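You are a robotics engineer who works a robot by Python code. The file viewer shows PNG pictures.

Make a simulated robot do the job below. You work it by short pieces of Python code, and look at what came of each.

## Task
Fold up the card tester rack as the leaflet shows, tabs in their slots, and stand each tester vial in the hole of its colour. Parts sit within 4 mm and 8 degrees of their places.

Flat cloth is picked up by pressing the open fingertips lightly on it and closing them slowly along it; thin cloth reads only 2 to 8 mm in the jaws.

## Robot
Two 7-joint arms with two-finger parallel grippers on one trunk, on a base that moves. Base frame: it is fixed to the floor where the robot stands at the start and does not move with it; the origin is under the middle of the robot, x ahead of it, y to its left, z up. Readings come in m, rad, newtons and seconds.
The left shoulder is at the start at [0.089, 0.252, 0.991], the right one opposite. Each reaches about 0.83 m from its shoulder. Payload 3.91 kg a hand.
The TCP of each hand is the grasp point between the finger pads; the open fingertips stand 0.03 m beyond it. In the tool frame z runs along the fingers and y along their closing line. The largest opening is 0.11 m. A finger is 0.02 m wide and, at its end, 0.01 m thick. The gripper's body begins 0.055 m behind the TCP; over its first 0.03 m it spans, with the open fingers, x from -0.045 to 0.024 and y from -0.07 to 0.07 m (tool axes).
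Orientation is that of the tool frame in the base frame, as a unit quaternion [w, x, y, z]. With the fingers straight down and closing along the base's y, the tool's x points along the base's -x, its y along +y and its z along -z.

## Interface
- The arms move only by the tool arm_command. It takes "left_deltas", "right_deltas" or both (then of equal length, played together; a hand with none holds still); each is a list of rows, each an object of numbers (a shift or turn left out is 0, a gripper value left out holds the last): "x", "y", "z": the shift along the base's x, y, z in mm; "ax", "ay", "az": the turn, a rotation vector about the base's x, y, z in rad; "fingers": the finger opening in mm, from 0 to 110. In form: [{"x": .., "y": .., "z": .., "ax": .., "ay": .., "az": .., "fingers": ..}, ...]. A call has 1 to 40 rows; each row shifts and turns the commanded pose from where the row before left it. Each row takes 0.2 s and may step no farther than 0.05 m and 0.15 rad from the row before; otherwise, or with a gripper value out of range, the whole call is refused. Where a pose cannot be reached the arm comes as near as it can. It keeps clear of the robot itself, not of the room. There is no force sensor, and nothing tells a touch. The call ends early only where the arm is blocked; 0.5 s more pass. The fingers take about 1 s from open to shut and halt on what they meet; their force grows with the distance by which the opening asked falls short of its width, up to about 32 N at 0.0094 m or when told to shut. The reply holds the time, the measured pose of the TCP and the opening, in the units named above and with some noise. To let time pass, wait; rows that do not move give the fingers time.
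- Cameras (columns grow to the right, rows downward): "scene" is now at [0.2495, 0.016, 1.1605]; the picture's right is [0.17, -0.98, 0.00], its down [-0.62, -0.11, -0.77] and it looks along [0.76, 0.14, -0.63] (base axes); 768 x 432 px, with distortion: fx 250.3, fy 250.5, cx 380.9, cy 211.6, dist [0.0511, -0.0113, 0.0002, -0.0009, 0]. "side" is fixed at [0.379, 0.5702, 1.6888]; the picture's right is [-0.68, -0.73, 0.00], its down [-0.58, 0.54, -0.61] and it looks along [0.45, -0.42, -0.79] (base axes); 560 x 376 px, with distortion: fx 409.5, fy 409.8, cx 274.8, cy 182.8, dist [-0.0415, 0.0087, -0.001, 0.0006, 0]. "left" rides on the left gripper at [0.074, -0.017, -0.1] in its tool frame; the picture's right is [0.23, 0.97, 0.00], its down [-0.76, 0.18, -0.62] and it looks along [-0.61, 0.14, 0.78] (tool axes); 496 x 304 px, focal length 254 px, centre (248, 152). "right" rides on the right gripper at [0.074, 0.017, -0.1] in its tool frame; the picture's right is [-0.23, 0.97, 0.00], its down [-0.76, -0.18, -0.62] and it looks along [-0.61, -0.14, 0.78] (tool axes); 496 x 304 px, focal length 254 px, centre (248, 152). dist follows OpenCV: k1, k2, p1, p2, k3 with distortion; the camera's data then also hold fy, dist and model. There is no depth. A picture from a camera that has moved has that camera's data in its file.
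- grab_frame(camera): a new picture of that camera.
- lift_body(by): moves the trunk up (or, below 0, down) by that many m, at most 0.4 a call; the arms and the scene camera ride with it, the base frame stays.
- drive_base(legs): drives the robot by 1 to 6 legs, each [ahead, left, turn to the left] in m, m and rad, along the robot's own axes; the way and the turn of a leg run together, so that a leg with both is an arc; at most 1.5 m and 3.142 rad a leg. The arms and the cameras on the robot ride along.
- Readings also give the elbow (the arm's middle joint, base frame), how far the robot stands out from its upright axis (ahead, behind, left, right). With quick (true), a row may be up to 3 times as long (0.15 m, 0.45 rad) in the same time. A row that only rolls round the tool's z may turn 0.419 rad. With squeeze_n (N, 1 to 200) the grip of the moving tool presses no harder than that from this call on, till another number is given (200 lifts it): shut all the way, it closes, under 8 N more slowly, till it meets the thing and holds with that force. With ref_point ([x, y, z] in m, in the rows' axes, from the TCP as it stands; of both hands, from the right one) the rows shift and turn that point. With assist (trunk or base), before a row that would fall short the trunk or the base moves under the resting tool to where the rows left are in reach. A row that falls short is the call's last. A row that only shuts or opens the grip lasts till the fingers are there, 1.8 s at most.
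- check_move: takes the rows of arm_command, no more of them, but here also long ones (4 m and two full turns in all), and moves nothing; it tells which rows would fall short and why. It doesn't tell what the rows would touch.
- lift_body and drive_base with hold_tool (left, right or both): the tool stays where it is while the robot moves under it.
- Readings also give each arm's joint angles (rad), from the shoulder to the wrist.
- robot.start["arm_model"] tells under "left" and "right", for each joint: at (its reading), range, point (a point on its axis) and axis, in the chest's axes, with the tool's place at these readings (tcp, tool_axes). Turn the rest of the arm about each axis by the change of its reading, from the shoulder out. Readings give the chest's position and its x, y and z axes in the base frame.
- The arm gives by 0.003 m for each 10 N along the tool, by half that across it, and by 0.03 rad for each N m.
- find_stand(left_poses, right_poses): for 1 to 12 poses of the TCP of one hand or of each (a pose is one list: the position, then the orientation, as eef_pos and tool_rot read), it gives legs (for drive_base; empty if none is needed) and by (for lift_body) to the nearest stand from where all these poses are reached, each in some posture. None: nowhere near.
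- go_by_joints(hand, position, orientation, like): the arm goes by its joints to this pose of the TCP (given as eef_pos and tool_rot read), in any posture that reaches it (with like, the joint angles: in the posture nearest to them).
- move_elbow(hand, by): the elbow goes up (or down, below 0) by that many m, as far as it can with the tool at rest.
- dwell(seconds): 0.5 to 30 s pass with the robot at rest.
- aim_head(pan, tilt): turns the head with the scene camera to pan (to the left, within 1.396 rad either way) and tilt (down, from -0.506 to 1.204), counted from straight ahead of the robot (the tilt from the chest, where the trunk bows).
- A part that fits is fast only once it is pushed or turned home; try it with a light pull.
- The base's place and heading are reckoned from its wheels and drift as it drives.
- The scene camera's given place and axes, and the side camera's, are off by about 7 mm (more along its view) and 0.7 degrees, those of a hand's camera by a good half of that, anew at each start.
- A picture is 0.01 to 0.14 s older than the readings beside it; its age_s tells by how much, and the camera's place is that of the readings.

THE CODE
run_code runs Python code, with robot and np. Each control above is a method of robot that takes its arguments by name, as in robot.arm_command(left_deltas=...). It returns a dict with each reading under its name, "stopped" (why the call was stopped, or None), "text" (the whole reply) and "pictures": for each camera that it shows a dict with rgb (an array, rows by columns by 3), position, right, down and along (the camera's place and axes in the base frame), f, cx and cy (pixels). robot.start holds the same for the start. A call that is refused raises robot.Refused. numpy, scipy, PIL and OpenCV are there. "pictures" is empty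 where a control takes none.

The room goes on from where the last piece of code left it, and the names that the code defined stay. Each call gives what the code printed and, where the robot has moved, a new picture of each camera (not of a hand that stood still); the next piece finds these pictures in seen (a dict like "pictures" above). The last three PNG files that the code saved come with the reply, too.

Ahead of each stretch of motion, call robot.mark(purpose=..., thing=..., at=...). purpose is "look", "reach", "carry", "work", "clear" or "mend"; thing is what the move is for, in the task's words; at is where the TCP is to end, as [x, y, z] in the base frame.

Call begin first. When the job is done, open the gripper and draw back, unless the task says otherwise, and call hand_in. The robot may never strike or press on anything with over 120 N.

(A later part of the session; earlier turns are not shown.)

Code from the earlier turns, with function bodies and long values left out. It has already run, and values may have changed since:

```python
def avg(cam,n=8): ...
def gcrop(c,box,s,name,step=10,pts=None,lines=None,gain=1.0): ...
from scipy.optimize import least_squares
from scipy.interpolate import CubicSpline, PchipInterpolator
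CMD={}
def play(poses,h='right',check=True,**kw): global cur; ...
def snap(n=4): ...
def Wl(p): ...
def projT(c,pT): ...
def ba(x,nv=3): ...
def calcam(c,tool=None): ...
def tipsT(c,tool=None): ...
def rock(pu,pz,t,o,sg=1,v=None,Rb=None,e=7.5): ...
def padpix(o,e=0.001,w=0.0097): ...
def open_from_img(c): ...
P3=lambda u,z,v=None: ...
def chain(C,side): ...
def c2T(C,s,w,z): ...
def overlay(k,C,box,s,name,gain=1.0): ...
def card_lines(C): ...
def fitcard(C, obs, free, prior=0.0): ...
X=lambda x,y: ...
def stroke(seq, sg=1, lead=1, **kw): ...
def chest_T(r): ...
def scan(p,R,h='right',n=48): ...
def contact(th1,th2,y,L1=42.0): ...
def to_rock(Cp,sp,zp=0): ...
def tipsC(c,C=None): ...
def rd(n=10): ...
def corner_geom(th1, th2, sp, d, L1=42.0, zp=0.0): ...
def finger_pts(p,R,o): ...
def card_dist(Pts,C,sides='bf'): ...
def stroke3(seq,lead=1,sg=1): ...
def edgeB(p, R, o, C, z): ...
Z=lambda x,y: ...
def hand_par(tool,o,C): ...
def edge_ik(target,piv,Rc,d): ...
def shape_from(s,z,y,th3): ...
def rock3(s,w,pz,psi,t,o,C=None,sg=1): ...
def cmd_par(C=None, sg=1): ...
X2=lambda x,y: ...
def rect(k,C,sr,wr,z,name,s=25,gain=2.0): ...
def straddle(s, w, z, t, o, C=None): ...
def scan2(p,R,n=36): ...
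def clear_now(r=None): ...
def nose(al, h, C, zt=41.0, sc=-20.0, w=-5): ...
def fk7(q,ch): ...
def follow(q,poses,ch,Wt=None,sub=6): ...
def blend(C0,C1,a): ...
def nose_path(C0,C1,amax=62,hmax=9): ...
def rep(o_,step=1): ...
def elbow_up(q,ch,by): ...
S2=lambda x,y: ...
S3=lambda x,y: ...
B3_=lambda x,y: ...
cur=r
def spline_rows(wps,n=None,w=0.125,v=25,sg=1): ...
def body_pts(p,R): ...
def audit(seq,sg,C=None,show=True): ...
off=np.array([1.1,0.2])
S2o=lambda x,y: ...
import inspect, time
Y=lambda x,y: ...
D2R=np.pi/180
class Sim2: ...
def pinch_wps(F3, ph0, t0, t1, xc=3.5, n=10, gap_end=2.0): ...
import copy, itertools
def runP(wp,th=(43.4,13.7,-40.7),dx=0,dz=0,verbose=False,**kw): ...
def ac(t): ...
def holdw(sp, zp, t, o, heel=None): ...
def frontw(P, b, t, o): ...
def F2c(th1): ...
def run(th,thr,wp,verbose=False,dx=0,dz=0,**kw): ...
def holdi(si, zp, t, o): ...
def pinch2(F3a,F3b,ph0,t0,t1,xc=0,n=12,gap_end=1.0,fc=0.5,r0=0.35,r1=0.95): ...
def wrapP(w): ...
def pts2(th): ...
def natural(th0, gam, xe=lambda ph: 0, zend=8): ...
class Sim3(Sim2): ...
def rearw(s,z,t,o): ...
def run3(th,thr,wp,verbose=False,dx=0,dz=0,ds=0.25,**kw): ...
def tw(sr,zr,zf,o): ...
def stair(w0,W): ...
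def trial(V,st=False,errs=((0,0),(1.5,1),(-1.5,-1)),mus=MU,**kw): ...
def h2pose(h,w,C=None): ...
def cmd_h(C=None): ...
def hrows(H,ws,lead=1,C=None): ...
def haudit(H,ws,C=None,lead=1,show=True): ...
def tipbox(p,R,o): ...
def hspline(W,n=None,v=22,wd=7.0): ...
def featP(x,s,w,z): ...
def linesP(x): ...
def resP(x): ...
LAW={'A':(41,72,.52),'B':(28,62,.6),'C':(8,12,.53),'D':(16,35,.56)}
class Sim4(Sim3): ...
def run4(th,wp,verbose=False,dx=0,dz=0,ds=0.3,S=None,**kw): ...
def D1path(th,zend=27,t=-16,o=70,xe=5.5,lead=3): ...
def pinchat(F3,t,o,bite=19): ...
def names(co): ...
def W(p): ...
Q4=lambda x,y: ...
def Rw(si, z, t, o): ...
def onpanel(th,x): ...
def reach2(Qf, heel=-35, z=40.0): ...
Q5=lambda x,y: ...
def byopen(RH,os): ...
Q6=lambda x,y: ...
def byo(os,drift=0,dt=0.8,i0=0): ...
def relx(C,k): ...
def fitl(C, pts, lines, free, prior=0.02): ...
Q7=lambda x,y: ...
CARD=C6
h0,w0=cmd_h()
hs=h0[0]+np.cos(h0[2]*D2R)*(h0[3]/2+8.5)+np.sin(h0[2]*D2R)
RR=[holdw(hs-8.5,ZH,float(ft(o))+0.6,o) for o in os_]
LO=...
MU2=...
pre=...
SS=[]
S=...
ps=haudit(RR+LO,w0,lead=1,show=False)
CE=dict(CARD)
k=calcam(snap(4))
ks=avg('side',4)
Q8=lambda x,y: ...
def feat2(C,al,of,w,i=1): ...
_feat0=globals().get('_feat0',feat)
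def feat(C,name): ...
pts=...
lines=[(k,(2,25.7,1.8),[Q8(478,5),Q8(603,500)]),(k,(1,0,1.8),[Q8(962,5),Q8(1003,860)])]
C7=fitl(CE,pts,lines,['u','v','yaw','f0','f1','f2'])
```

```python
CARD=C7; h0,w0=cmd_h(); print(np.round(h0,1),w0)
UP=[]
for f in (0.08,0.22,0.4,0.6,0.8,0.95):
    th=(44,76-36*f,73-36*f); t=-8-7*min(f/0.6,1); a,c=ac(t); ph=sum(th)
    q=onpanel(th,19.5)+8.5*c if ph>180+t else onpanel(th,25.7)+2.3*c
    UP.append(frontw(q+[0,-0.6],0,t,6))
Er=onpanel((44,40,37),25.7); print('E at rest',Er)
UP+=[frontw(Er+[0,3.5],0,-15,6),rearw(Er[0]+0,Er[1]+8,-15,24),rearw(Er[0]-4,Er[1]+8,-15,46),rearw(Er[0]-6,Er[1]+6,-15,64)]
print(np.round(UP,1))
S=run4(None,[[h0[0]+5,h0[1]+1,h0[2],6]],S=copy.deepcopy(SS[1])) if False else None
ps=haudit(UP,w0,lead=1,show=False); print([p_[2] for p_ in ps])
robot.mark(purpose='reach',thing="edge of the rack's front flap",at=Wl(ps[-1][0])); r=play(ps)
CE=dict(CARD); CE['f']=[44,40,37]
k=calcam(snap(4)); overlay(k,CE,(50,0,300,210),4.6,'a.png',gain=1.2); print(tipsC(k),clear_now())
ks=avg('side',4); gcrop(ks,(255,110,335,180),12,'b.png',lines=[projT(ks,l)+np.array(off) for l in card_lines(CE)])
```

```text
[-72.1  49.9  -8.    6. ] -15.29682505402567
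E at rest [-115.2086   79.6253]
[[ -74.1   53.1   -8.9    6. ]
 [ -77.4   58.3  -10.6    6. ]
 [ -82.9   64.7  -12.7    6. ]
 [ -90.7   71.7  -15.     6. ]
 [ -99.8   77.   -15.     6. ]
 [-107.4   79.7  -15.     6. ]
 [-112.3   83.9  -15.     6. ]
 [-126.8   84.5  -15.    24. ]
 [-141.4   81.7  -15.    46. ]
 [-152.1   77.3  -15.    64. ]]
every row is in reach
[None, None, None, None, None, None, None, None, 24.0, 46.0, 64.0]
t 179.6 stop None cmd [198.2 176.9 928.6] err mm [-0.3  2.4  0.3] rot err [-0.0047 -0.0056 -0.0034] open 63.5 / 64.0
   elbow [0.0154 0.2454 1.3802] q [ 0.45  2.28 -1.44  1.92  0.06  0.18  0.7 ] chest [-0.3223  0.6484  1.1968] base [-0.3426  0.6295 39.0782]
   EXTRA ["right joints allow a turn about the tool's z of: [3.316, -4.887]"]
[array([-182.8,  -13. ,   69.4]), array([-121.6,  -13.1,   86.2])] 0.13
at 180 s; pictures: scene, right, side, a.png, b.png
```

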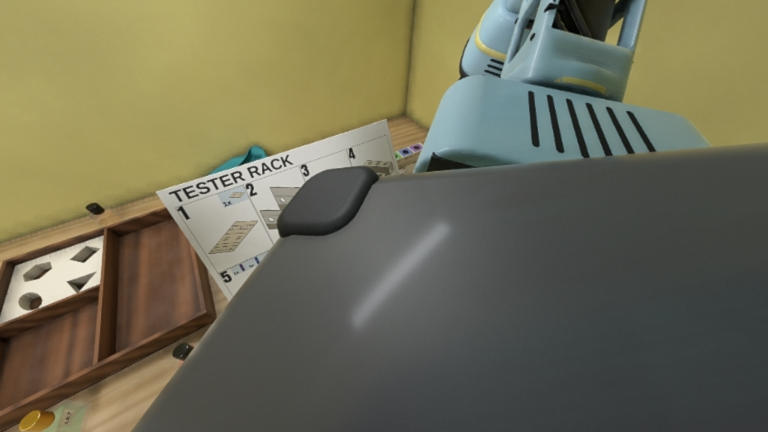

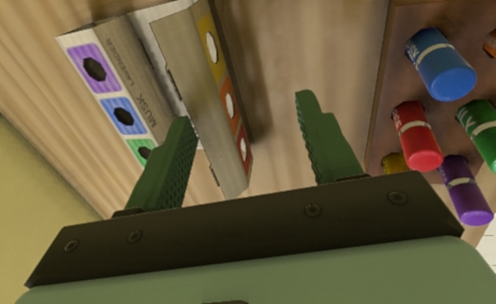

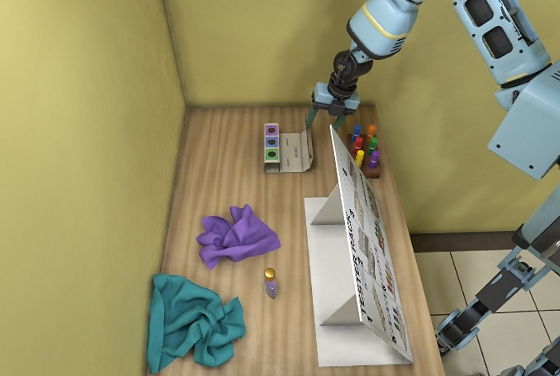

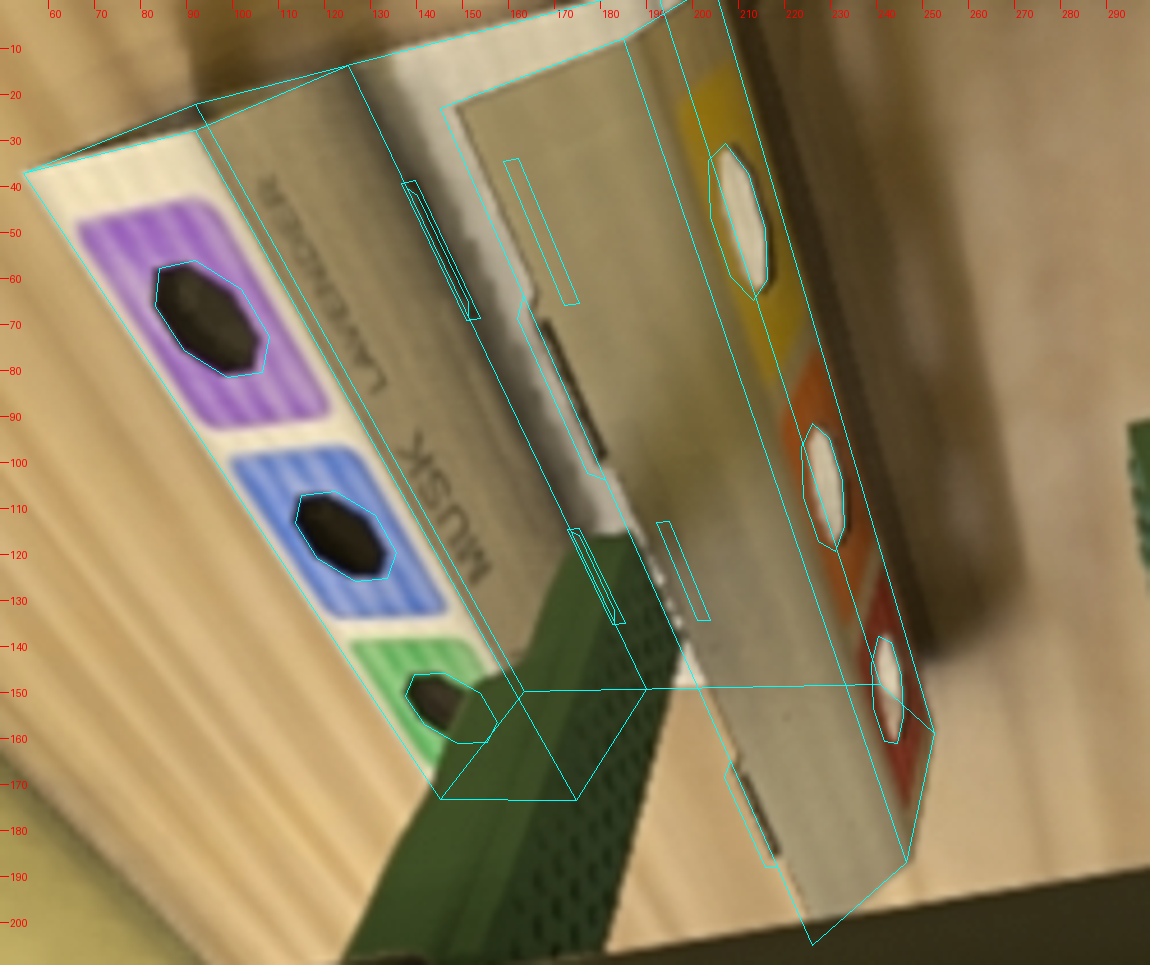

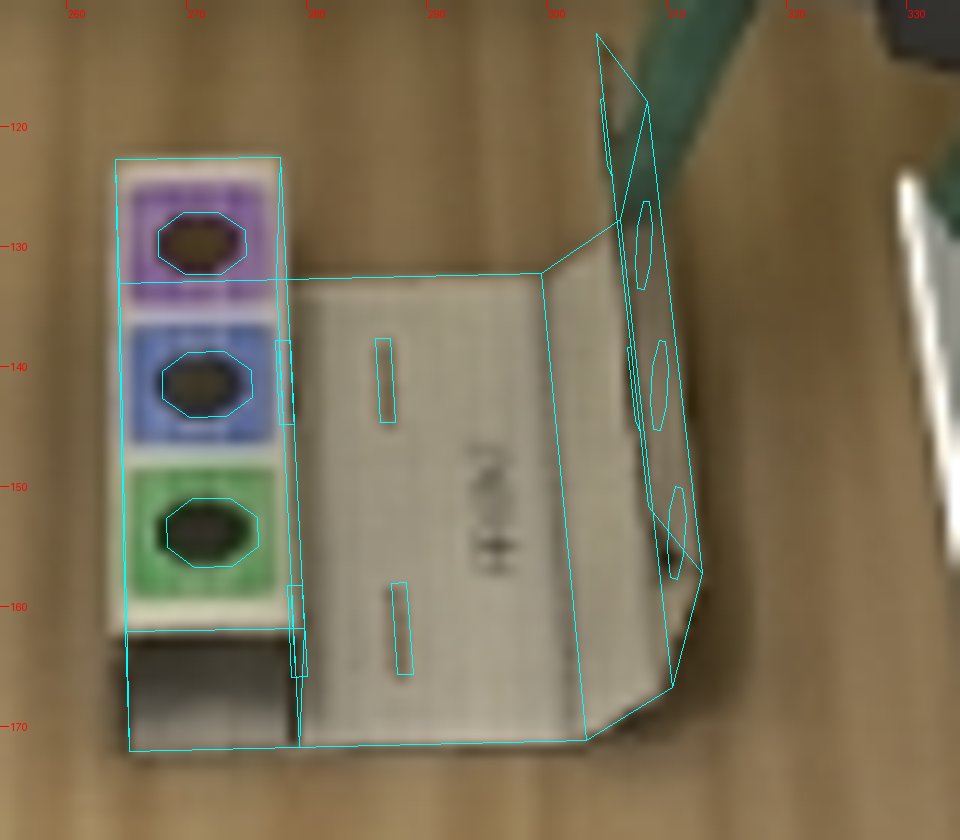

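```python
Q9=lambda x,y:(50+x/4.6,y/4.6)
pts=[(k,('b','hole',-45.8),Q9(209,319)),(k,('b','hole',0),Q9(343,536)),(k,('x',20,0.9,-45.8,1),Q9(744,221)),(k,('x',20,0.9,0,1),Q9(826,487)),(k,('x',20,0.9,45.8,1),Q9(888,688)),(k,('x',25.7,1.8,-74.7,2),Q9(460,108)),(k,('x',0,1.8,74.7,2),Q9(910,862))]
C8=fitl(CE,pts,[(k,(2,25.7,1.8),[Q9(460,108),Q9(810,918)])],['u','v','yaw','f0','f1','f2']); CARD=C8; k_hov=k
print(np.round(chain(CARD,'f')[0],1),tipsC(k),onpanel(CARD['f'],25.7))
class Sim5(Sim4):
    def __init__(S,th,hand,kk=(1,1,1),frs=(2,2,2),k=0.7,**kw):
        Sim4.__init__(S,th,hand,law='G',k=k,**kw); S.k=k*np.array(kk)/D2R
def run5(th,wp,S=None,dx=0,dz=0,verbose=False,ds=0.35,**kw):
    if S is None: S=Sim5(th,[wp[0][0]+dx,wp[0][1]+dz,wp[0][2],wp[0][3]],**kw); S.slots=[]
    return run4(None,wp,S=S,dx=dx,dz=dz,verbose=verbose,ds=ds)
# replay (frame of the second measurement): measured front fingertip path
pre=[holdw(-42,45,10,114)]+[holdw(s_,36.5,t_,o_) for s_,t_,o_ in ((-42,9.5,110),(-41,12.4,102),(-39.5,14.9,94),(-39.4,17.1,85))]
rng=np.random.default_rng(1); RES=[]; t0=time.time()
while time.time()-t0<100:
    pr_=dict(kk=(rng.choice([1,1,1.5,2.5]),1,rng.choice([1,1,0.75,0.55])),mt=rng.uniform(0.6,1.5),mtab=rng.uniform(0.2,0.7),Wt=rng.uniform(0.1,0.5),mp=1.5,mc=0.4)
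    gw=pr_['Wt']/0.7
    S=run5((42.5,13.8,36.8),pre,thr=(42.5+9*gw/pr_['kk'][0]-2,13.8+3.3*gw-1,36.8),ds=0.6,**pr_); s1=S.x[3:6]/D2R; d1=S.x[0]
    S=run5(None,[[h[0],h[1]+0.5,h[2]-0.6*(i<8),h[3]] for i,h in enumerate(RR+LO)],S=S,ds=0.6); s2=S.x[3:6]/D2R
    RES.append((np.sqrt((np.sum((s1-[47.5,30.5,53.4])**2)+np.sum((s2-[43.7,76.5,73])**2))/6),pr_,np.round(s1),np.round(s2),round(S.x[0]-d1,1)))
RES.sort(key=lambda x:x[0]); print(len(RES))
for e_,p_,a_,b_,d_ in RES[:10]: print(round(e_,1),{a:np.round(v,2).tolist() for a,v in p_.items()},a_,b_,d_)
```

```text
fit {'u': 358.4, 'v': 192.0, 'yaw': -0.2, 'f0': 43.0, 'f1': 41.6, 'f2': 29.5} res [-0.   0.1 -0.2 -0.  -0.1  0.1  0.1 -0.1  0.3  0.1 -0.  -0.2 -0.2  0.2  0.  -0. ]
[[-104.4    0. ]
 [-123.1   17.5]
 [-126.8   56.4]
 [-116.3   79.9]] [array([-183.1,  -13.4,   69.4]), array([-121.9,  -13.4,   86.2])] [-117.9556   80.5885]
297
8.7 {'kk': [1.0, 1.0, 0.55], 'mt': 1.47, 'mtab': 0.56, 'Wt': 0.45, 'mp': 1.5, 'mc': 0.4} [51. 29. 51.] [52. 83. 55.] 1.3
8.7 {'kk': [1.0, 1.0, 0.55], 'mt': 1.4, 'mtab': 0.48, 'Wt': 0.39, 'mp': 1.5, 'mc': 0.4} [51. 29. 51.] [52. 83. 55.] 1.3
8.7 {'kk': [1.0, 1.0, 0.55], 'mt': 1.06, 'mtab': 0.46, 'Wt': 0.4, 'mp': 1.5, 'mc': 0.4} [51. 29. 51.] [52. 83. 55.] 1.2
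8.8 {'kk': [1.0, 1.0, 0.55], 'mt': 1.49, 'mtab': 0.22, 'Wt': 0.43, 'mp': 1.5, 'mc': 0.4} [51. 28. 49.] [51. 83. 55.] 0.3
8.8 {'kk': [1.0, 1.0, 0.55], 'mt': 1.3, 'mtab': 0.6, 'Wt': 0.4, 'mp': 1.5, 'mc': 0.4} [51. 29. 51.] [52. 82. 55.] 1.1
8.8 {'kk': [1.0, 1.0, 0.55], 'mt': 0.88, 'mtab': 0.22, 'Wt': 0.41, 'mp': 1.5, 'mc': 0.4} [51. 28. 49.] [51. 83. 55.] 0.3
8.8 {'kk': [1.0, 1.0, 0.55], 'mt': 1.15, 'mtab': 0.6, 'Wt': 0.35, 'mp': 1.5, 'mc': 0.4} [51. 29. 51.] [52. 82. 55.] 1.1
8.8 {'kk': [1.0, 1.0, 0.55], 'mt': 1.01, 'mtab': 0.61, 'Wt': 0.39, 'mp': 1.5, 'mc': 0.4} [51. 29. 51.] [52. 82. 55.] 1.1
8.8 {'kk': [1.0, 1.0, 0.55], 'mt': 1.38, 'mtab': 0.64, 'Wt': 0.29, 'mp': 1.5, 'mc': 0.4} [51. 29. 51.] [52. 83. 55.] 1.3
8.9 {'kk': [1.0, 1.0, 0.55], 'mt': 1.46, 'mtab': 0.53, 'Wt': 0.22, 'mp': 1.5, 'mc': 0.4} [51. 29. 51.] [52. 83. 54.] 1.4
at 180 s; pictures: none, as the robot has not moved
```

```python
def replay(pr_):
    gw=pr_['Wt']/0.7
    S=run5((42.5,13.8,30),pre,thr=(42.5+9*gw/pr_['kk'][0]-1,13.8+3.3*gw-1,30),ds=0.6,**pr_); s1=S.x[3:6]/D2R; d1=S.x[0]
    S=run5(None,[[h[0],h[1]+0.5,h[2]-0.6*(i<8),h[3]] for i,h in enumerate(RR+LO)],S=S,ds=0.6); s2=S.x[3:6]/D2R
    return (np.sqrt((np.sum((s1-[47.5,30.5,52])**2)+np.sum((s2-[44.5,77,72])**2)+(S.x[0]-d1+3.3)**2)/7),pr_,np.round(s1),np.round(s2),round(S.x[0]-d1,1))
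RES=[]; t0=time.time()
while time.time()-t0<170:
    RES.append(replay(dict(kk=(np.exp(rng.uniform(0,2)),1,np.exp(rng.uniform(-1.5,0))),mt=np.exp(rng.uniform(-1.9,0.4)),mtab=rng.uniform(0.15,0.7),Wt=rng.uniform(0.1,0.4),mp=1.5,mc=0.4)))
RES.sort(key=lambda x:x[0]); print(len(RES))
for e_,p_,a_,b_,d_ in RES[:16]: print(round(e_,1),{a:np.round(v,2).tolist() for a,v in p_.items() if a not in('mp','mc')},a_,b_,d_)
```

```text
348
4.7 {'kk': [1.35, 1.0, 0.23], 'mt': 1.1, 'mtab': 0.33, 'Wt': 0.26} [52. 27. 50.] [53. 81. 68.] 0.7
4.7 {'kk': [3.96, 1.0, 0.23], 'mt': 1.43, 'mtab': 0.32, 'Wt': 0.32} [49. 33. 43.] [47. 81. 70.] 2.3
5.0 {'kk': [3.08, 1.0, 0.33], 'mt': 0.47, 'mtab': 0.31, 'Wt': 0.29} [49. 32. 43.] [48. 81. 66.] 0.7
5.0 {'kk': [5.63, 1.0, 0.35], 'mt': 0.62, 'mtab': 0.27, 'Wt': 0.25} [47. 35. 41.] [45. 78. 74.] 0.8
5.1 {'kk': [5.25, 1.0, 0.27], 'mt': 1.1, 'mtab': 0.37, 'Wt': 0.36} [48. 35. 41.] [47. 78. 74.] 1.3
5.4 {'kk': [6.58, 1.0, 0.3], 'mt': 1.11, 'mtab': 0.43, 'Wt': 0.2} [47. 36. 40.] [45. 79. 72.] 1.9
5.4 {'kk': [6.74, 1.0, 0.51], 'mt': 0.21, 'mtab': 0.47, 'Wt': 0.37} [46. 38. 41.] [44. 78. 72.] -0.1
5.4 {'kk': [5.69, 1.0, 0.37], 'mt': 0.46, 'mtab': 0.28, 'Wt': 0.24} [47. 35. 41.] [45. 76. 78.] 0.5
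5.4 {'kk': [2.15, 1.0, 0.24], 'mt': 0.64, 'mtab': 0.67, 'Wt': 0.39} [51. 30. 49.] [54. 80. 64.] -0.1
5.5 {'kk': [1.78, 1.0, 0.26], 'mt': 1.12, 'mtab': 0.48, 'Wt': 0.4} [51. 29. 50.] [52. 82. 63.] 1.4
5.5 {'kk': [4.41, 1.0, 0.48], 'mt': 0.22, 'mtab': 0.26, 'Wt': 0.24} [48. 36. 39.] [45. 79. 69.] -0.1
5.6 {'kk': [5.19, 1.0, 0.52], 'mt': 0.19, 'mtab': 0.68, 'Wt': 0.22} [47. 37. 40.] [45. 79. 69.] -0.1
5.6 {'kk': [5.91, 1.0, 0.45], 'mt': 0.34, 'mtab': 0.31, 'Wt': 0.35} [47. 36. 40.] [44. 81. 68.] 0.6
5.7 {'kk': [3.04, 1.0, 0.28], 'mt': 0.82, 'mtab': 0.54, 'Wt': 0.33} [49. 32. 45.] [50. 82. 62.] 1.4
5.8 {'kk': [3.05, 1.0, 0.31], 'mt': 0.62, 'mtab': 0.29, 'Wt': 0.19} [50. 32. 42.] [49. 82. 64.] 0.6
5.9 {'kk': [4.36, 1.0, 0.29], 'mt': 1.08, 'mtab': 0.22, 'Wt': 0.34} [48. 34. 40.] [46. 82. 66.] 2.4
at 180 s; pictures: none, as the robot has not moved
```

```python
import textwrap
s_=textwrap.dedent(inspect.getsource(Sim2.step))
s_=s_.replace('kf=S.Mf/(0.5*D2R)','kf=S.Mv/(0.5*D2R)').replace('*S.Mf/20','*S.visc').replace('np.full(n,kt),kf,kf,kf,3.4','np.full(n,kt),kf,3.4').replace('S.Mf,S.Mf,S.Mf,S.sq','S.Mv,S.sq').replace('-S.Mf,S.Mf)','-S.Mv,S.Mv)')
s_=s_.replace('S.thr=np.maximum(S.thr,0.52*(S.x[3:6]-72*D2R));','S.thr=np.minimum(np.maximum(S.thr,S.hv*(S.x[3:6]-S.yv*D2R)),S.x[3:6]+45*D2R);')
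ns={}; exec(s_,globals(),ns)
FAM={'I':dict(kk=(4,1,.33),fr=(2,2,2),yv=(8,2,22),hv=(.53,.53,.53)),'III':dict(kk=(2,1,.22),fr=(2,2,2),yv=(8,2,22),hv=(.53,.53,.53)),
     'II':dict(kk=(.6,.6,.6),fr=(28,28,2),yv=(62,62,22),hv=(.6,.6,.53)),'IV':dict(kk=(1.3,1,.45),fr=(10,4,2),yv=(20,8,22),hv=(.53,.53,.53))}
class Sim6(Sim3):
    step=ns['step']
    def __init__(S,th,hand,fam='I',k=0.7,**kw):
        F=FAM[fam]; Sim3.__init__(S,th,hand,**kw); kk=k*np.array(F['kk']); S.k=kk/D2R; S.Mv=kk*np.array(F['fr']); S.visc=0.1; S.yv=np.array(F['yv'],float); S.hv=np.array(F['hv'])
        P_,d_=pts2(np.array(th,float)); mid=(P_[:-1]+P_[1:])/2; wf=np.array([.085,.12,.085])*S.Wt
        gm=np.array([sum(wf[j]*(P_[i][0]-mid[j][0]) for j in range(i,3)) for i in range(3)])
        S.thr=(np.array(th,float)-np.array(F['fr'])*0.97+gm/kk)*D2R; S.eta=-S.Mv*0.97; S.slots=[]
def run6(th,wp,S=None,dx=0,dz=0,verbose=False,ds=0.4,**kw):
    if S is None: S=Sim6(th,[wp[0][0]+dx,wp[0][1]+dz,wp[0][2],wp[0][3]],**kw)
    return run4(None,wp,S=S,dx=dx,dz=dz,verbose=verbose,ds=ds)
SI=-28.0
def holdq(Qf,press=4.5,yf=0.0,zt=42.5):
    # holder on the tube top; the front finger's tip point yf behind its pad face lies at Qf
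    f=lambda y:(lambda h:np.array(h[:2])-ac(y[0])[1]*(y[1]/2+yf)-Qf)(holdw(SI,zt,y[0],y[1]))
    y=least_squares(f,[5,70]).x; h=holdw(SI,zt,y[0],y[1]); h[1]-=press; return h
def qat(th,xh):
    return onpanel(th,xh)
def Cpath(TH,xh=17):
    out=[]
    for th in TH:
        h=holdq(onpanel(th,xh+8),yf=0)
        if sum(th)>180+h[2]: h=holdq(onpanel(th,xh),yf=8)
        out.append(h)
    return out
TH=[(43,41.6,29.5),(45,48,40),(47,55,55),(47,60,72),(46,58,90),(44,52,110),(42,44,130),(40,36,150),(38,30,165)]
for xh in (12,15):
    CPh=Cpath(TH,xh); st=CPh[0]; W0=[[st[0]-2,st[1]+9,st[2],st[3]+6],[st[0]-3,st[1]+1.1,st[2],st[3]+6]]; print(np.round(CPh,1).tolist())
    for fam in FAM:
        out=[]
        for mt in (0.25,0.5,1.0):
            S=run6((43,41.6,29.5),W0+CPh,fam=fam,mt=mt,mp=1.3,mtab=.35); O_,A_=S.frames(); out.append('%s pk%d xh%d'%(np.round(S.x[3:6]/D2R).astype(int),S.peak[2],(A_[3].T@(O_[4]+8.5*A_[4][:,0]-O_[3]))[0]))
        print(xh,fam,out)
S=run6((43,41.6,29.5),W0+CPh,fam='III',mt=.5,mp=1.3); S.draw('a.png',idx=range(1,11),cols=5,sc=1.5,box=(-165,-8,5,110))
```

```text
[[-74.1, 55.8, 18.1, 97.2], [-68.0, 54.7, 19.0, 84.9], [-62.0, 51.3, 17.4, 71.4], [-59.2, 46.8, 12.5, 64.0], [-60.4, 44.4, 8.9, 65.5], [-63.6, 43.3, 6.9, 71.7], [-67.7, 42.0, 4.8, 79.6], [-71.9, 40.3, 2.5, 87.9], [-75.3, 38.5, 0.5, 94.6]]
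12 I ['[ 30  29 140] pk139 xh15', '[ 30  33 143] pk142 xh14', '[ 27  41 147] pk147 xh11']
12 III ['[ 26  34 135] pk135 xh15', '[ 26  38 139] pk138 xh13', '[ 25  44 143] pk142 xh11']
12 II ['[  4  66 103] pk102 xh12', '[  4  67 102] pk102 xh11', '[  4  68 102] pk101 xh11']
12 IV ['[ 12  55 115] pk114 xh13', '[ 11  58 113] pk113 xh11', '[ 11  59 113] pk112 xh11']
[[-73.4, 57.3, 19.7, 96.9], [-66.9, 55.9, 20.7, 83.7], [-60.6, 52.0, 18.8, 69.1], [-57.7, 46.9, 13.1, 61.1], [-58.9, 44.0, 8.7, 62.5], [-62.3, 42.6, 6.2, 68.8], [-66.5, 41.2, 3.8, 77.1], [-70.9, 39.2, 1.3, 85.8], [-74.4, 37.4, -0.8, 92.8]]
15 I ['[ 31  28 146] pk145 xh18', '[ 30  32 149] pk148 xh16', '[ 29  38 153] pk152 xh14']
15 III ['[ 27  33 141] pk141 xh18', '[ 27  37 145] pk145 xh16', '[ 26  42 149] pk148 xh14']
15 II ['[  4  59 112] pk112 xh18', '[  6  62 112] pk112 xh15', '[  5  64 111] pk110 xh14']
15 IV ['[ 15  47 126] pk125 xh18', '[ 13  54 125] pk124 xh14', '[ 13  55 125] pk124 xh14']
at 180 s; pictures: a.png
```

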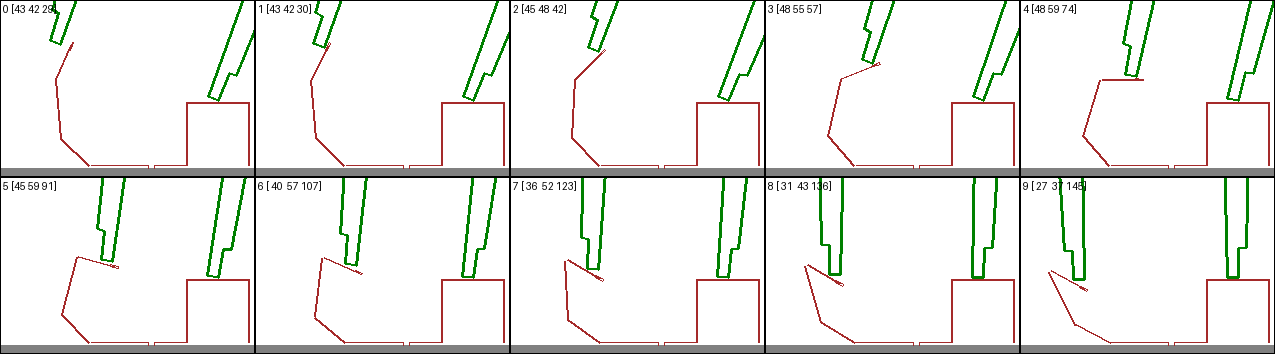

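```python
ZT=42.0; PRESS=4.8; WH=-24
def hq(Qf,yf=0.0):
    h=holdq(Qf,press=0,yf=yf,zt=ZT); return holdw(SI,ZT-PRESS,h[2]+0.45,h[3])
def cpt(th,xi,xh):
    h=hq(onpanel(th,xi))
    return hq(onpanel(th,xh),yf=8) if sum(th)>180+h[2] else h
CK=[((43,41.6,29.5),19,0),((45,48,40),20,0),((47,55,55),21.5,0),((47,60,72),23,15),((46,59,90),24,16.5),((42,56,108),25,17.5),((37,50,126),25,18),((32,42,142),25,18),((27,34,155),25,18)]
CPh=[cpt(*x) for x in CK]; print(np.round(CPh,1))
def densify(Wp,step=4.5,wd=2.2):
    Wp=np.array(Wp); c=np.r_[0,np.cumsum(np.hypot(np.diff(Wp[:,3])/step,np.diff(Wp[:,2])/wd))]; n=int(np.ceil(c[-1]))
    q=PchipInterpolator(c,Wp[:,2:])(np.linspace(0,c[-1],n+1)[1:]); out=[]; last=Wp[0,3]
    for t_,o_ in q:
        if abs(o_-last)>=3.05: last=o_
        out.append(holdw(SI,ZT-PRESS,t_,last))
    return out
st=CPh[0]; o0=st[3]+5
h0,w0=cmd_h(); print(np.round(h0,1),w0)
hovC=holdw(SI,47,st[2]-0.8,o0)
AP=hspline([h0,[-128,82,-6,84],[-98,75,8,o0],hovC],v=20)+[holdw(SI,41,st[2]-0.8,o0),holdw(SI,ZT-PRESS,st[2]-0.8,o0)]
for a_ in AP: a_[3]=o0
C1r=densify([AP[-1]]+CPh[:5]); C2r=densify([C1r[-1]]+CPh[5:])
ws=np.r_[np.linspace(w0,WH,len(AP)-2),[WH]*(2+len(C1r))]
ps=haudit(AP+C1r,ws,lead=1)
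for fam in FAM:
    out=[]
    for mt in (0.25,0.5,1.0):
        S=run6((43,41.6,29.5),[hovC]+AP[-2:]+C1r,fam=fam,mt=mt,mp=1.3,mtab=.35,dz=0.8); a1=np.round(S.x[3:6]/D2R).astype(int); S=run6(None,C2r,S=S,dz=0.8); O_,A_=S.frames()
        out.append('%s>%s xh%d'%(a1,np.round(S.x[3:6]/D2R).astype(int),(A_[3].T@(O_[4]+8.5*A_[4][:,0]-O_[3]))[0]))
    print(fam,out)
```

```text
[[-74.2  55.2  18.3  97.5]
 [-67.9  54.5  19.8  85.1]
 [-61.2  51.4  18.9  70.4]
 [-57.7  46.7  14.   61.2]
 [-57.9  43.4   9.2  60.4]
 [-60.8  41.4   5.9  65.7]
 [-65.4  39.7   3.1  74.9]
 [-70.6  37.6   0.5  85.3]
 [-75.3  35.1  -2.5  94.7]]
[-152.4   77.4  -15.    64. ] -15.691599991541231
[-145.5   79.4  -12.6  102.5] None ff 68.8 rf 22.5 body 90.1 arm 127 q [ 0.36  2.27 -1.39  1.86  0.06  0.26  0.74]
[-132.4   81.8   -7.8  102.5] 102.5 ff 58.4 rf 34.8 body 88.2 arm 125 q [ 0.21  2.26 -1.29  1.76  0.06  0.4   0.81]
[-118.4   81.1   -1.8  102.5] None ff 47.6 rf 44.4 body 85.4 arm 116 q [ 0.06  2.24 -1.19  1.62  0.04  0.56  0.89]
[-106.    77.6    4.2  102.5] None ff 36.9 rf 31.4 body 82.7 arm 111 q [-0.09  2.21 -1.09  1.48  0.01  0.72  0.96]
[-93.   73.2  10.2 102.5] None ff 24.9 rf 20.0 body 81.7 arm 104 q [-0.23  2.16 -0.97  1.3  -0.03  0.9   1.02]
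[-82.2  68.   15.1 102.5] None ff 13.8 rf 9.6 body 81.5 arm 98 q [-0.37  2.11 -0.85  1.14 -0.06  1.05  1.07]
[-76.8  65.   17.5 102.5] None ff 7.8 rf 4.0 body 81.8 arm 95 q [-0.46  2.08 -0.77  1.04 -0.08  1.14  1.08]
[-76.8  59.   17.5 102.5] None ff 5.4 rf 0.0 body 76.1 arm 92 q [-0.48  2.07 -0.75  1.03 -0.08  1.13  1.08]
[-76.8  55.2  17.5 102.5] None ff 3.8 rf 0.0 body 72.4 arm 90 q [-0.49  2.06 -0.73  1.03 -0.09  1.13  1.09]
[-74.6  55.2  18.1  98.3] None ff 0.0 rf 0.0 body 73.7 arm 90 q [-0.52  2.06 -0.71  1.   -0.09  1.15  1.09]
[-72.5  55.1  18.8  94.2] 98.3 ff 0.8 rf 0.0 body 74.0 arm 88 q [-0.55  2.05 -0.68  0.96 -0.09  1.18  1.09]
[-70.3  55.   19.4  90. ] 94.2 ff 0.9 rf 0.0 body 73.5 arm 86 q [-0.58  2.04 -0.65  0.93 -0.1   1.21  1.1 ]
[-68.2  54.6  19.8  85.7] 90.0 ff 0.2 rf 0.0 body 73.2 arm 85 q [-0.61  2.04 -0.62  0.9  -0.1   1.23  1.1 ]
[-66.1  53.8  19.7  81.3] 85.7 ff 4.6 rf 0.0 body 73.1 arm 84 q [-0.62  2.03 -0.61  0.89 -0.1   1.23  1.1 ]
[-64.   52.9  19.5  76.8] 81.3 ff 9.0 rf 0.0 body 73.0 arm 83 q [-0.64  2.03 -0.6   0.88 -0.1   1.23  1.1 ]
[-62.1  51.9  19.1  72.5] 76.8 ff 13.2 rf 0.0 body 73.1 arm 83 q [-0.64  2.03 -0.59  0.87 -0.1   1.23  1.1 ]
[-60.5  50.9  18.6  68.8] 72.5 ff 16.2 rf 0.0 body 73.3 arm 83 q [-0.64  2.03 -0.59  0.87 -0.1   1.22  1.1 ]
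[-59.   49.4  17.2  65.1] 68.8 ff 17.5 rf 0.0 body 72.0 arm 84 q [-0.61  2.03 -0.61  0.9  -0.09  1.19  1.1 ]
[-59.4  48.1  15.4  65.1] 65.1 ff 15.7 rf 0.0 body 68.6 arm 87 q [-0.55  2.04 -0.65  0.96 -0.09  1.13  1.09]
[-57.7  46.3  13.5  61. ] None ff 18.5 rf 0.0 body 65.2 arm 89 q [-0.51  2.04 -0.68  0.99 -0.08  1.08  1.09]
[-57.9  44.9  11.4  61. ] 61.0 ff 17.6 rf 0.0 body 61.5 arm 90 q [-0.46  2.05 -0.73  1.04 -0.07  1.02  1.08]
[-58.2  43.4   9.2  61. ] None ff 16.5 rf 0.0 body 57.4 arm 91 q [-0.41  2.06 -0.77  1.1  -0.06  0.95  1.07]
every row is in reach
I ['[43 63 83]>[ 30  25 152] xh19', '[44 65 81]>[ 30  28 155] xh18', '[44 66 79]>[ 29  33 159] xh16']
III ['[46 57 90]>[ 25  29 147] xh19', '[47 61 87]>[ 25  34 151] xh17', '[47 62 85]>[ 25  39 155] xh15']
II ['[45 64 82]>[  0  65 114] xh15', '[45 64 81]>[  0  68 115] xh13', '[45 65 80]>[  0  69 115] xh12']
IV ['[43 66 80]>[ 13  43 132] xh19', '[44 66 79]>[ 11  52 132] xh16', '[44 66 79]>[  7  62 129] xh12']
at 180 s; pictures: scene, side
```

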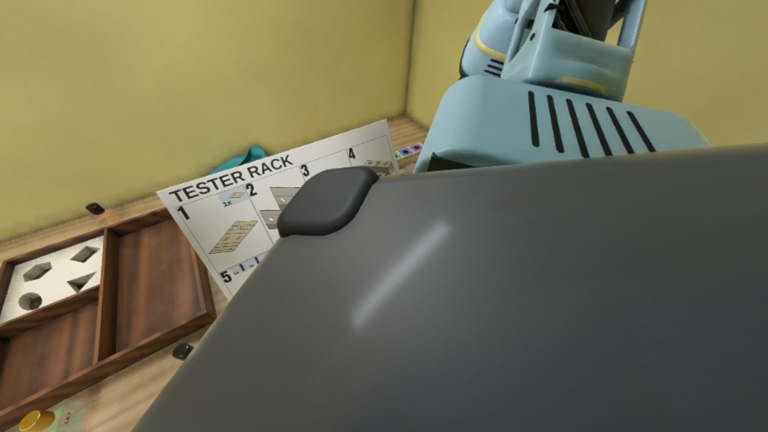

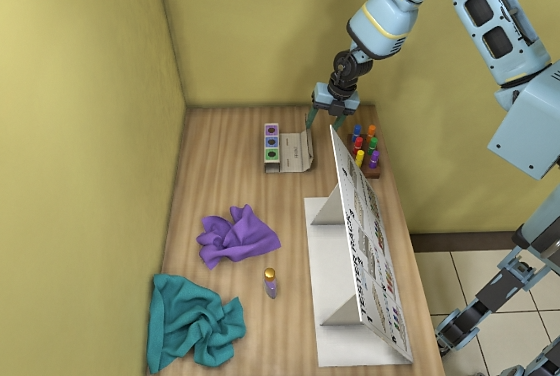

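```python
ps=hrows(AP,ws[:len(AP)],lead=0); robot.mark(purpose='work',thing="crease the front flap's end panel",at=Wl(h2pose(C2r[3],WH)[0]))
sv=CMD['right'][2]; CMD['right'][2]=o0; ps+=hrows(C1r+C2r[:4],WH,lead=1); CMD['right'][2]=sv
print([p_[2] and round(p_[2],1) for p_ in ps], np.round(C2r,1)); r=play(ps)
CE=dict(CARD); CE['f']=[38,54,118]
k=calcam(snap(4)); overlay(k,CE,(110,0,400,210),4.2,'a.png',gain=1.2); print(tipsC(k),clear_now())
ks=avg('side',4); gcrop(ks,(255,110,335,180),12,'b.png',lines=[projT(ks,l)+np.array(off) for l in card_lines(CE)])
```

```text
[102.5, None, None, None, None, None, None, None, None, None, 98.3, 94.2, 90.0, 85.7, 81.3, 76.8, 72.5, 68.8, 65.1, None, 61.0, None, None, None, 65.9, 69.2, 72.9] [[-58.3  42.2   7.3  61. ]
 [-60.8  41.4   5.8  65.9]
 [-62.5  40.7   4.6  69.2]
 [-64.4  40.    3.6  72.9]
 [-66.3  39.3   2.6  76.6]
 [-68.2  38.6   1.7  80.3]
 [-70.1  37.9   0.8  84.1]
 [-71.9  37.   -0.2  87.7]
 [-73.6  36.1  -1.3  91.3]
 [-75.3  35.1  -2.5  94.7]]
t 185.1 stop None cmd [295.8 168.2 892.3] err mm [0.  3.4 3.7] rot err [-0.0035 -0.0021 -0.0003] open 72.4 / 72.9
   elbow [0.1187 0.297  1.2965] q [-0.26  2.09 -0.89  1.26 -0.03  0.77  1.02] chest [-0.3211  0.6476  1.1961] base [-0.3427  0.6296 39.0782]
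   EXTRA ["right joints allow a turn about the tool's z of: [2.443, -4.538]"]
[array([-100.5,  -20.7,   46. ]), array([-28.2, -20.7,  41.7])] 0.094
at 185 s; pictures: scene, right, side, a.png, b.png
```

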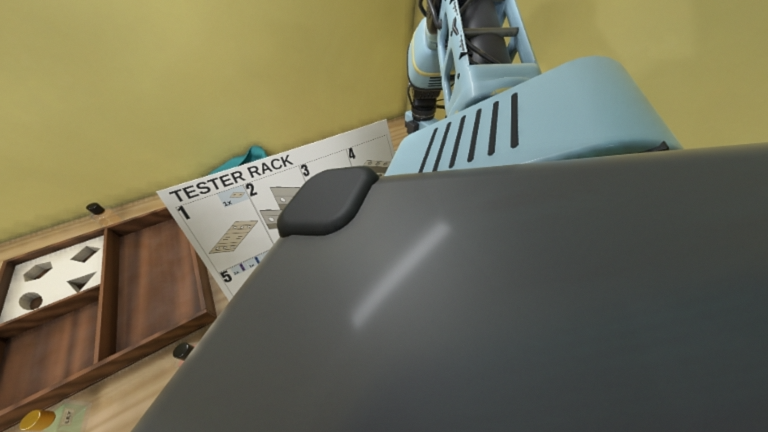

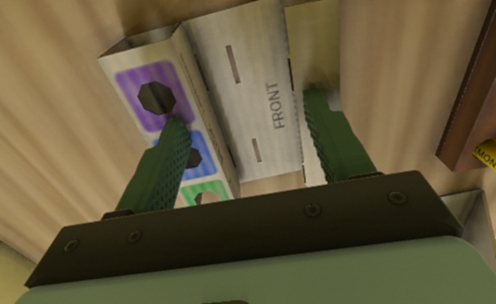

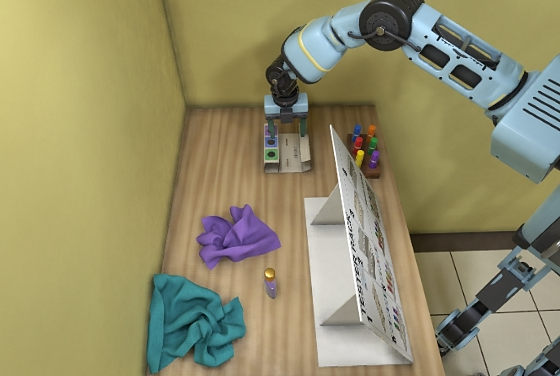

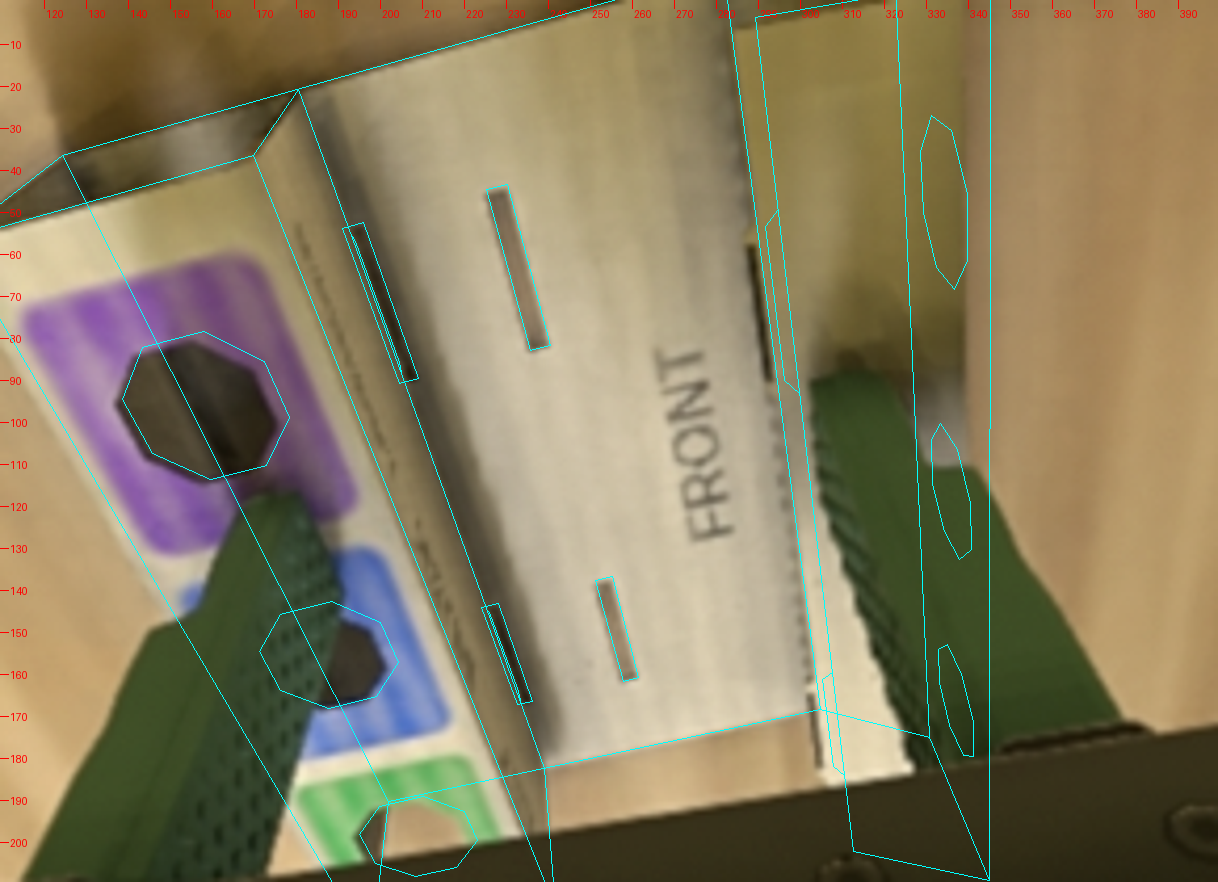

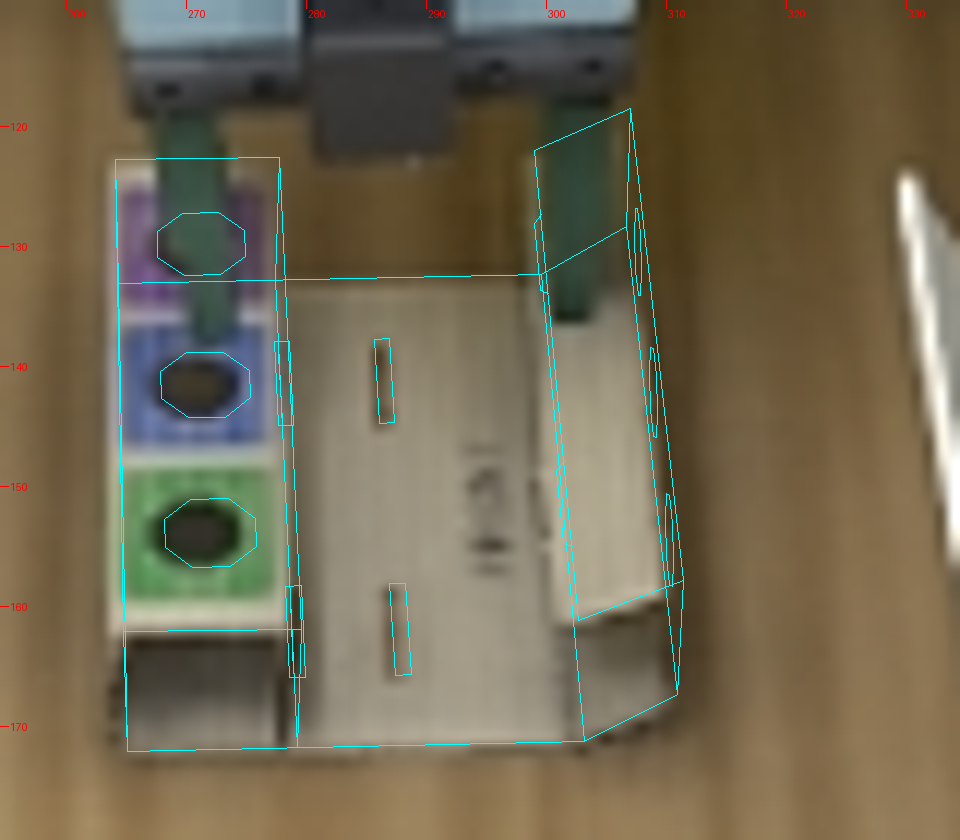

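```python
QA=lambda x,y:(110+x/4.2,y/4.2)
pts=[(k,('f','slot',-39.7),QA(518,268)),(k,('f','slot',39.7),QA(617,630)),(k,('x',25.7,1.8,-74.7,2),QA(735,32)),(k,('x',0,1.8,-74.7,2),QA(965,-5)),(ks,('x',25.7,1.8,74.7,2),S2o(558,628)),(ks,('x',0,1.8,74.7,2),S2o(672,596)),(ks,('x',0,1.8,74.7,1),S2o(680,697))]
pts.pop(3)
lines=[(k,(2,25.7,1.8),[QA(735,32),QA(750,200)]),(k,(2,0,1.5),[QA(966,20),QA(966,440)]),(k,(2,27.7,1.8),[QA(746,250),QA(766,380),QA(816,760)])]
C9=fitl(CE,pts,lines,['u','v','yaw','f0','f1','f2'])
print(np.round(chain(C9,'f')[0],1),tipsC(k,C9),relx(C9,k))
gcrop(ks,(285,140,320,178),24,'b.png',lines=[projT(ks,l)+np.array(off) for l in card_lines(C9)],gain=1.3)
```

```text
fit {'u': 358.4, 'v': 192.3, 'yaw': -0.5, 'f0': 35.5, 'f1': 60.6, 'f2': 114.8} res [ 0.5  1.1 -0.4  0.4 -0.3 -0.6  0.5 -0.4 -0.4 -1.1  0.5  0.2 -0.3  1.1 -0.1  0.4  0.1 -0.6 -0.6]
[[-104.4    0. ]
 [-125.2   14.9]
 [-121.    53.8]
 [ -99.    40.5]] [array([-100.3,  -21.6,   46. ]), array([-28.1, -21.2,  41.7])] [(21.8, 4.0), (85.9, 37.5)]
at 185 s; pictures: b.png
```

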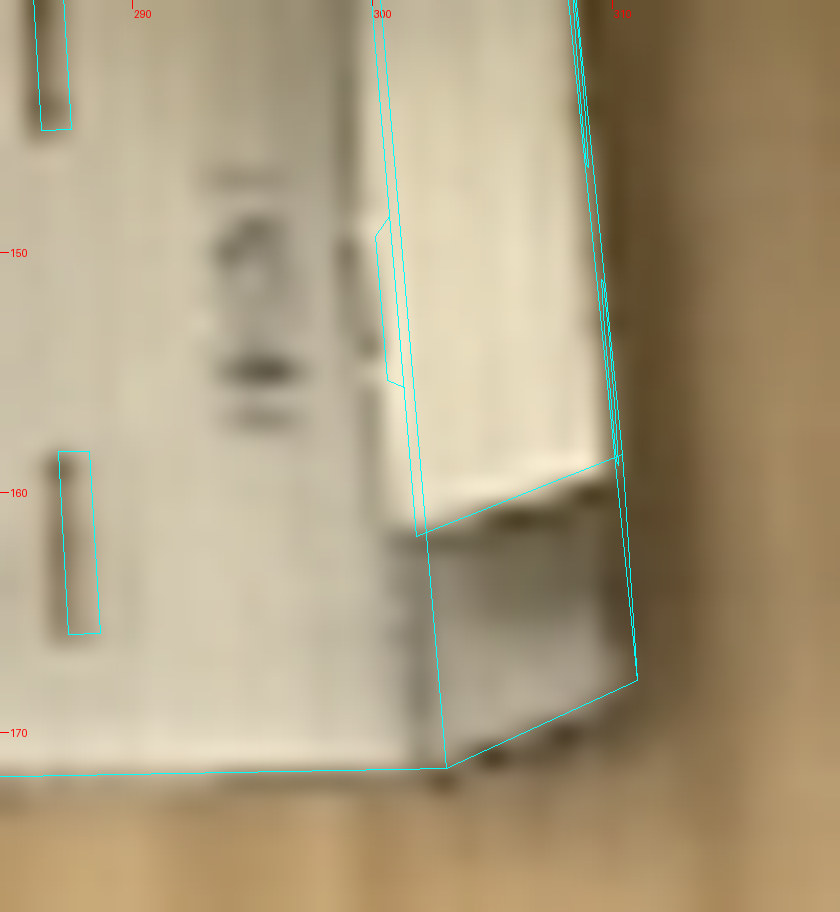

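```python
FAM={'a':dict(kk=(2,1,.29),fr=(2,2,2),yv=(8,2,22),hv=(.53,.53,.53)),'b':dict(kk=(4,1,.38),fr=(2,2,2),yv=(8,2,22),hv=(.53,.53,.53)),'c':dict(kk=(1.2,1,.25),fr=(8,4,2),yv=(20,8,22),hv=(.53,.53,.53))}
CARD=C9
base_={}
for fam in FAM:
    for mt in (0.45,0.9):
        S=run6((43,41.6,29.5),[hovC]+AP[-2:]+C1r+C2r[:4],fam=fam,mt=mt,mp=1.3,mtab=.35,dz=0.3); base_[fam,mt]=S; print(fam,mt,np.round(S.x[3:6]/D2R),end='; ')
print()
last=C2r[3]
for te,oe in ((-2.5,94.7),(-5,91),(-7,86),(-9,90),(-6,98),(-10,96)):
    Wp=densify([last,holdw(SI,ZT-PRESS,(last[2]+te)/2,(last[3]+oe)/2+1),holdw(SI,ZT-PRESS,te,oe)],step=4); out=[]
    for key,S0 in base_.items():
        S=run6(None,Wp,S=copy.deepcopy(S0),dz=0.3); O_,A_=S.frames(); out.append('%s x%d'%(np.round(S.x[3:6]/D2R).astype(int),(A_[3].T@(O_[4]+8.5*A_[4][:,0]-O_[3]))[0]))
    print(te,oe,out)
```

```text
a 0.45 [ 35.  58. 118.]; a 0.9 [ 34.  65. 118.]; b 0.45 [ 35.  61. 120.]; b 0.9 [ 35.  62. 120.]; c 0.45 [ 35.  55. 118.]; c 0.9 [ 36.  60. 120.]; 
-2.5 94.7 ['[ 23  32 145] x19', '[ 23  39 150] x16', '[ 29  25 151] x19', '[ 28  32 156] x17', '[ 19  37 140] x19', '[ 19  44 144] x16']
-5 91 ['[ 26  37 155] x23', '[ 26  42 157] x22', '[ 31  33 159] x24', '[ 30  38 161] x22', '[ 23  40 150] x24', '[ 22  45 153] x22']
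-7 86 ['[ 26  27 116] x26', '[ 28  42 160] x25', '[ 31  20 121] x26', '[ 31  40 165] x25', '[ 22  32 113] x25', '[ 24  45 157] x25']
-9 90 ['[ 23  23 123] x26', '[ 25  29 156] x29', '[ 29  15 128] x27', '[ 31  25 162] x29', '[ 19  29 119] x25', '[ 19  28 120] x26']
-6 98 ['[ 21  26 157] x22', '[ 21  31 161] x20', '[ 27  18 163] x22', '[ 27  23 167] x21', '[ 16  31 151] x22', '[ 16  36 155] x20']
-10 96 ['[ 21  19 126] x25', '[ 24  29 166] x28', '[ 27  10 130] x26', '[ 29  25 172] x29', '[ 17  25 122] x25', '[ 18  31 158] x28']
at 185 s; pictures: none, as the robot has not moved
```

```python
Wp=densify([last,holdw(SI,ZT-PRESS,-0.2,85),holdw(SI,ZT-PRESS,-4.6,96)],step=4)
ps=haudit(Wp,WH,lead=1,show=False,C=C8); robot.mark(purpose='work',thing="crease the front flap's end panel",at=Wl(ps[-1][0])); r=play(ps)
CE=dict(CARD); CE['f']=[24,32,155]
k=calcam(snap(4)); overlay(k,CE,(130,0,420,210),4.2,'a.png',gain=1.2); print(tipsC(k),clear_now())
ks=avg('side',4); gcrop(ks,(285,125,335,178),17,'b.png',lines=[projT(ks,l)+np.array(off) for l in card_lines(CE)],gain=1.2)
```

```text
every row is in reach
t 187.2 stop None cmd [280.2 168.3 885.5] err mm [2.3 3.4 3.7] rot err [-0.0048 -0.0091 -0.0032] open 96.0 / 96.0
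   elbow [0.102  0.2806 1.3151] q [-0.07  2.1  -1.04  1.46  0.03  0.52  0.93] chest [-0.3204  0.6475  1.1961] base [-0.3426  0.6295 39.0782]
   EXTRA ["right joints allow a turn about the tool's z of: [2.793, -4.538]"]
[array([-120.9,  -21.6,   32.8]), array([-25.3, -21.4,  41.4])] 0.096
at 187 s; pictures: scene, right, side, a.png, b.png
```

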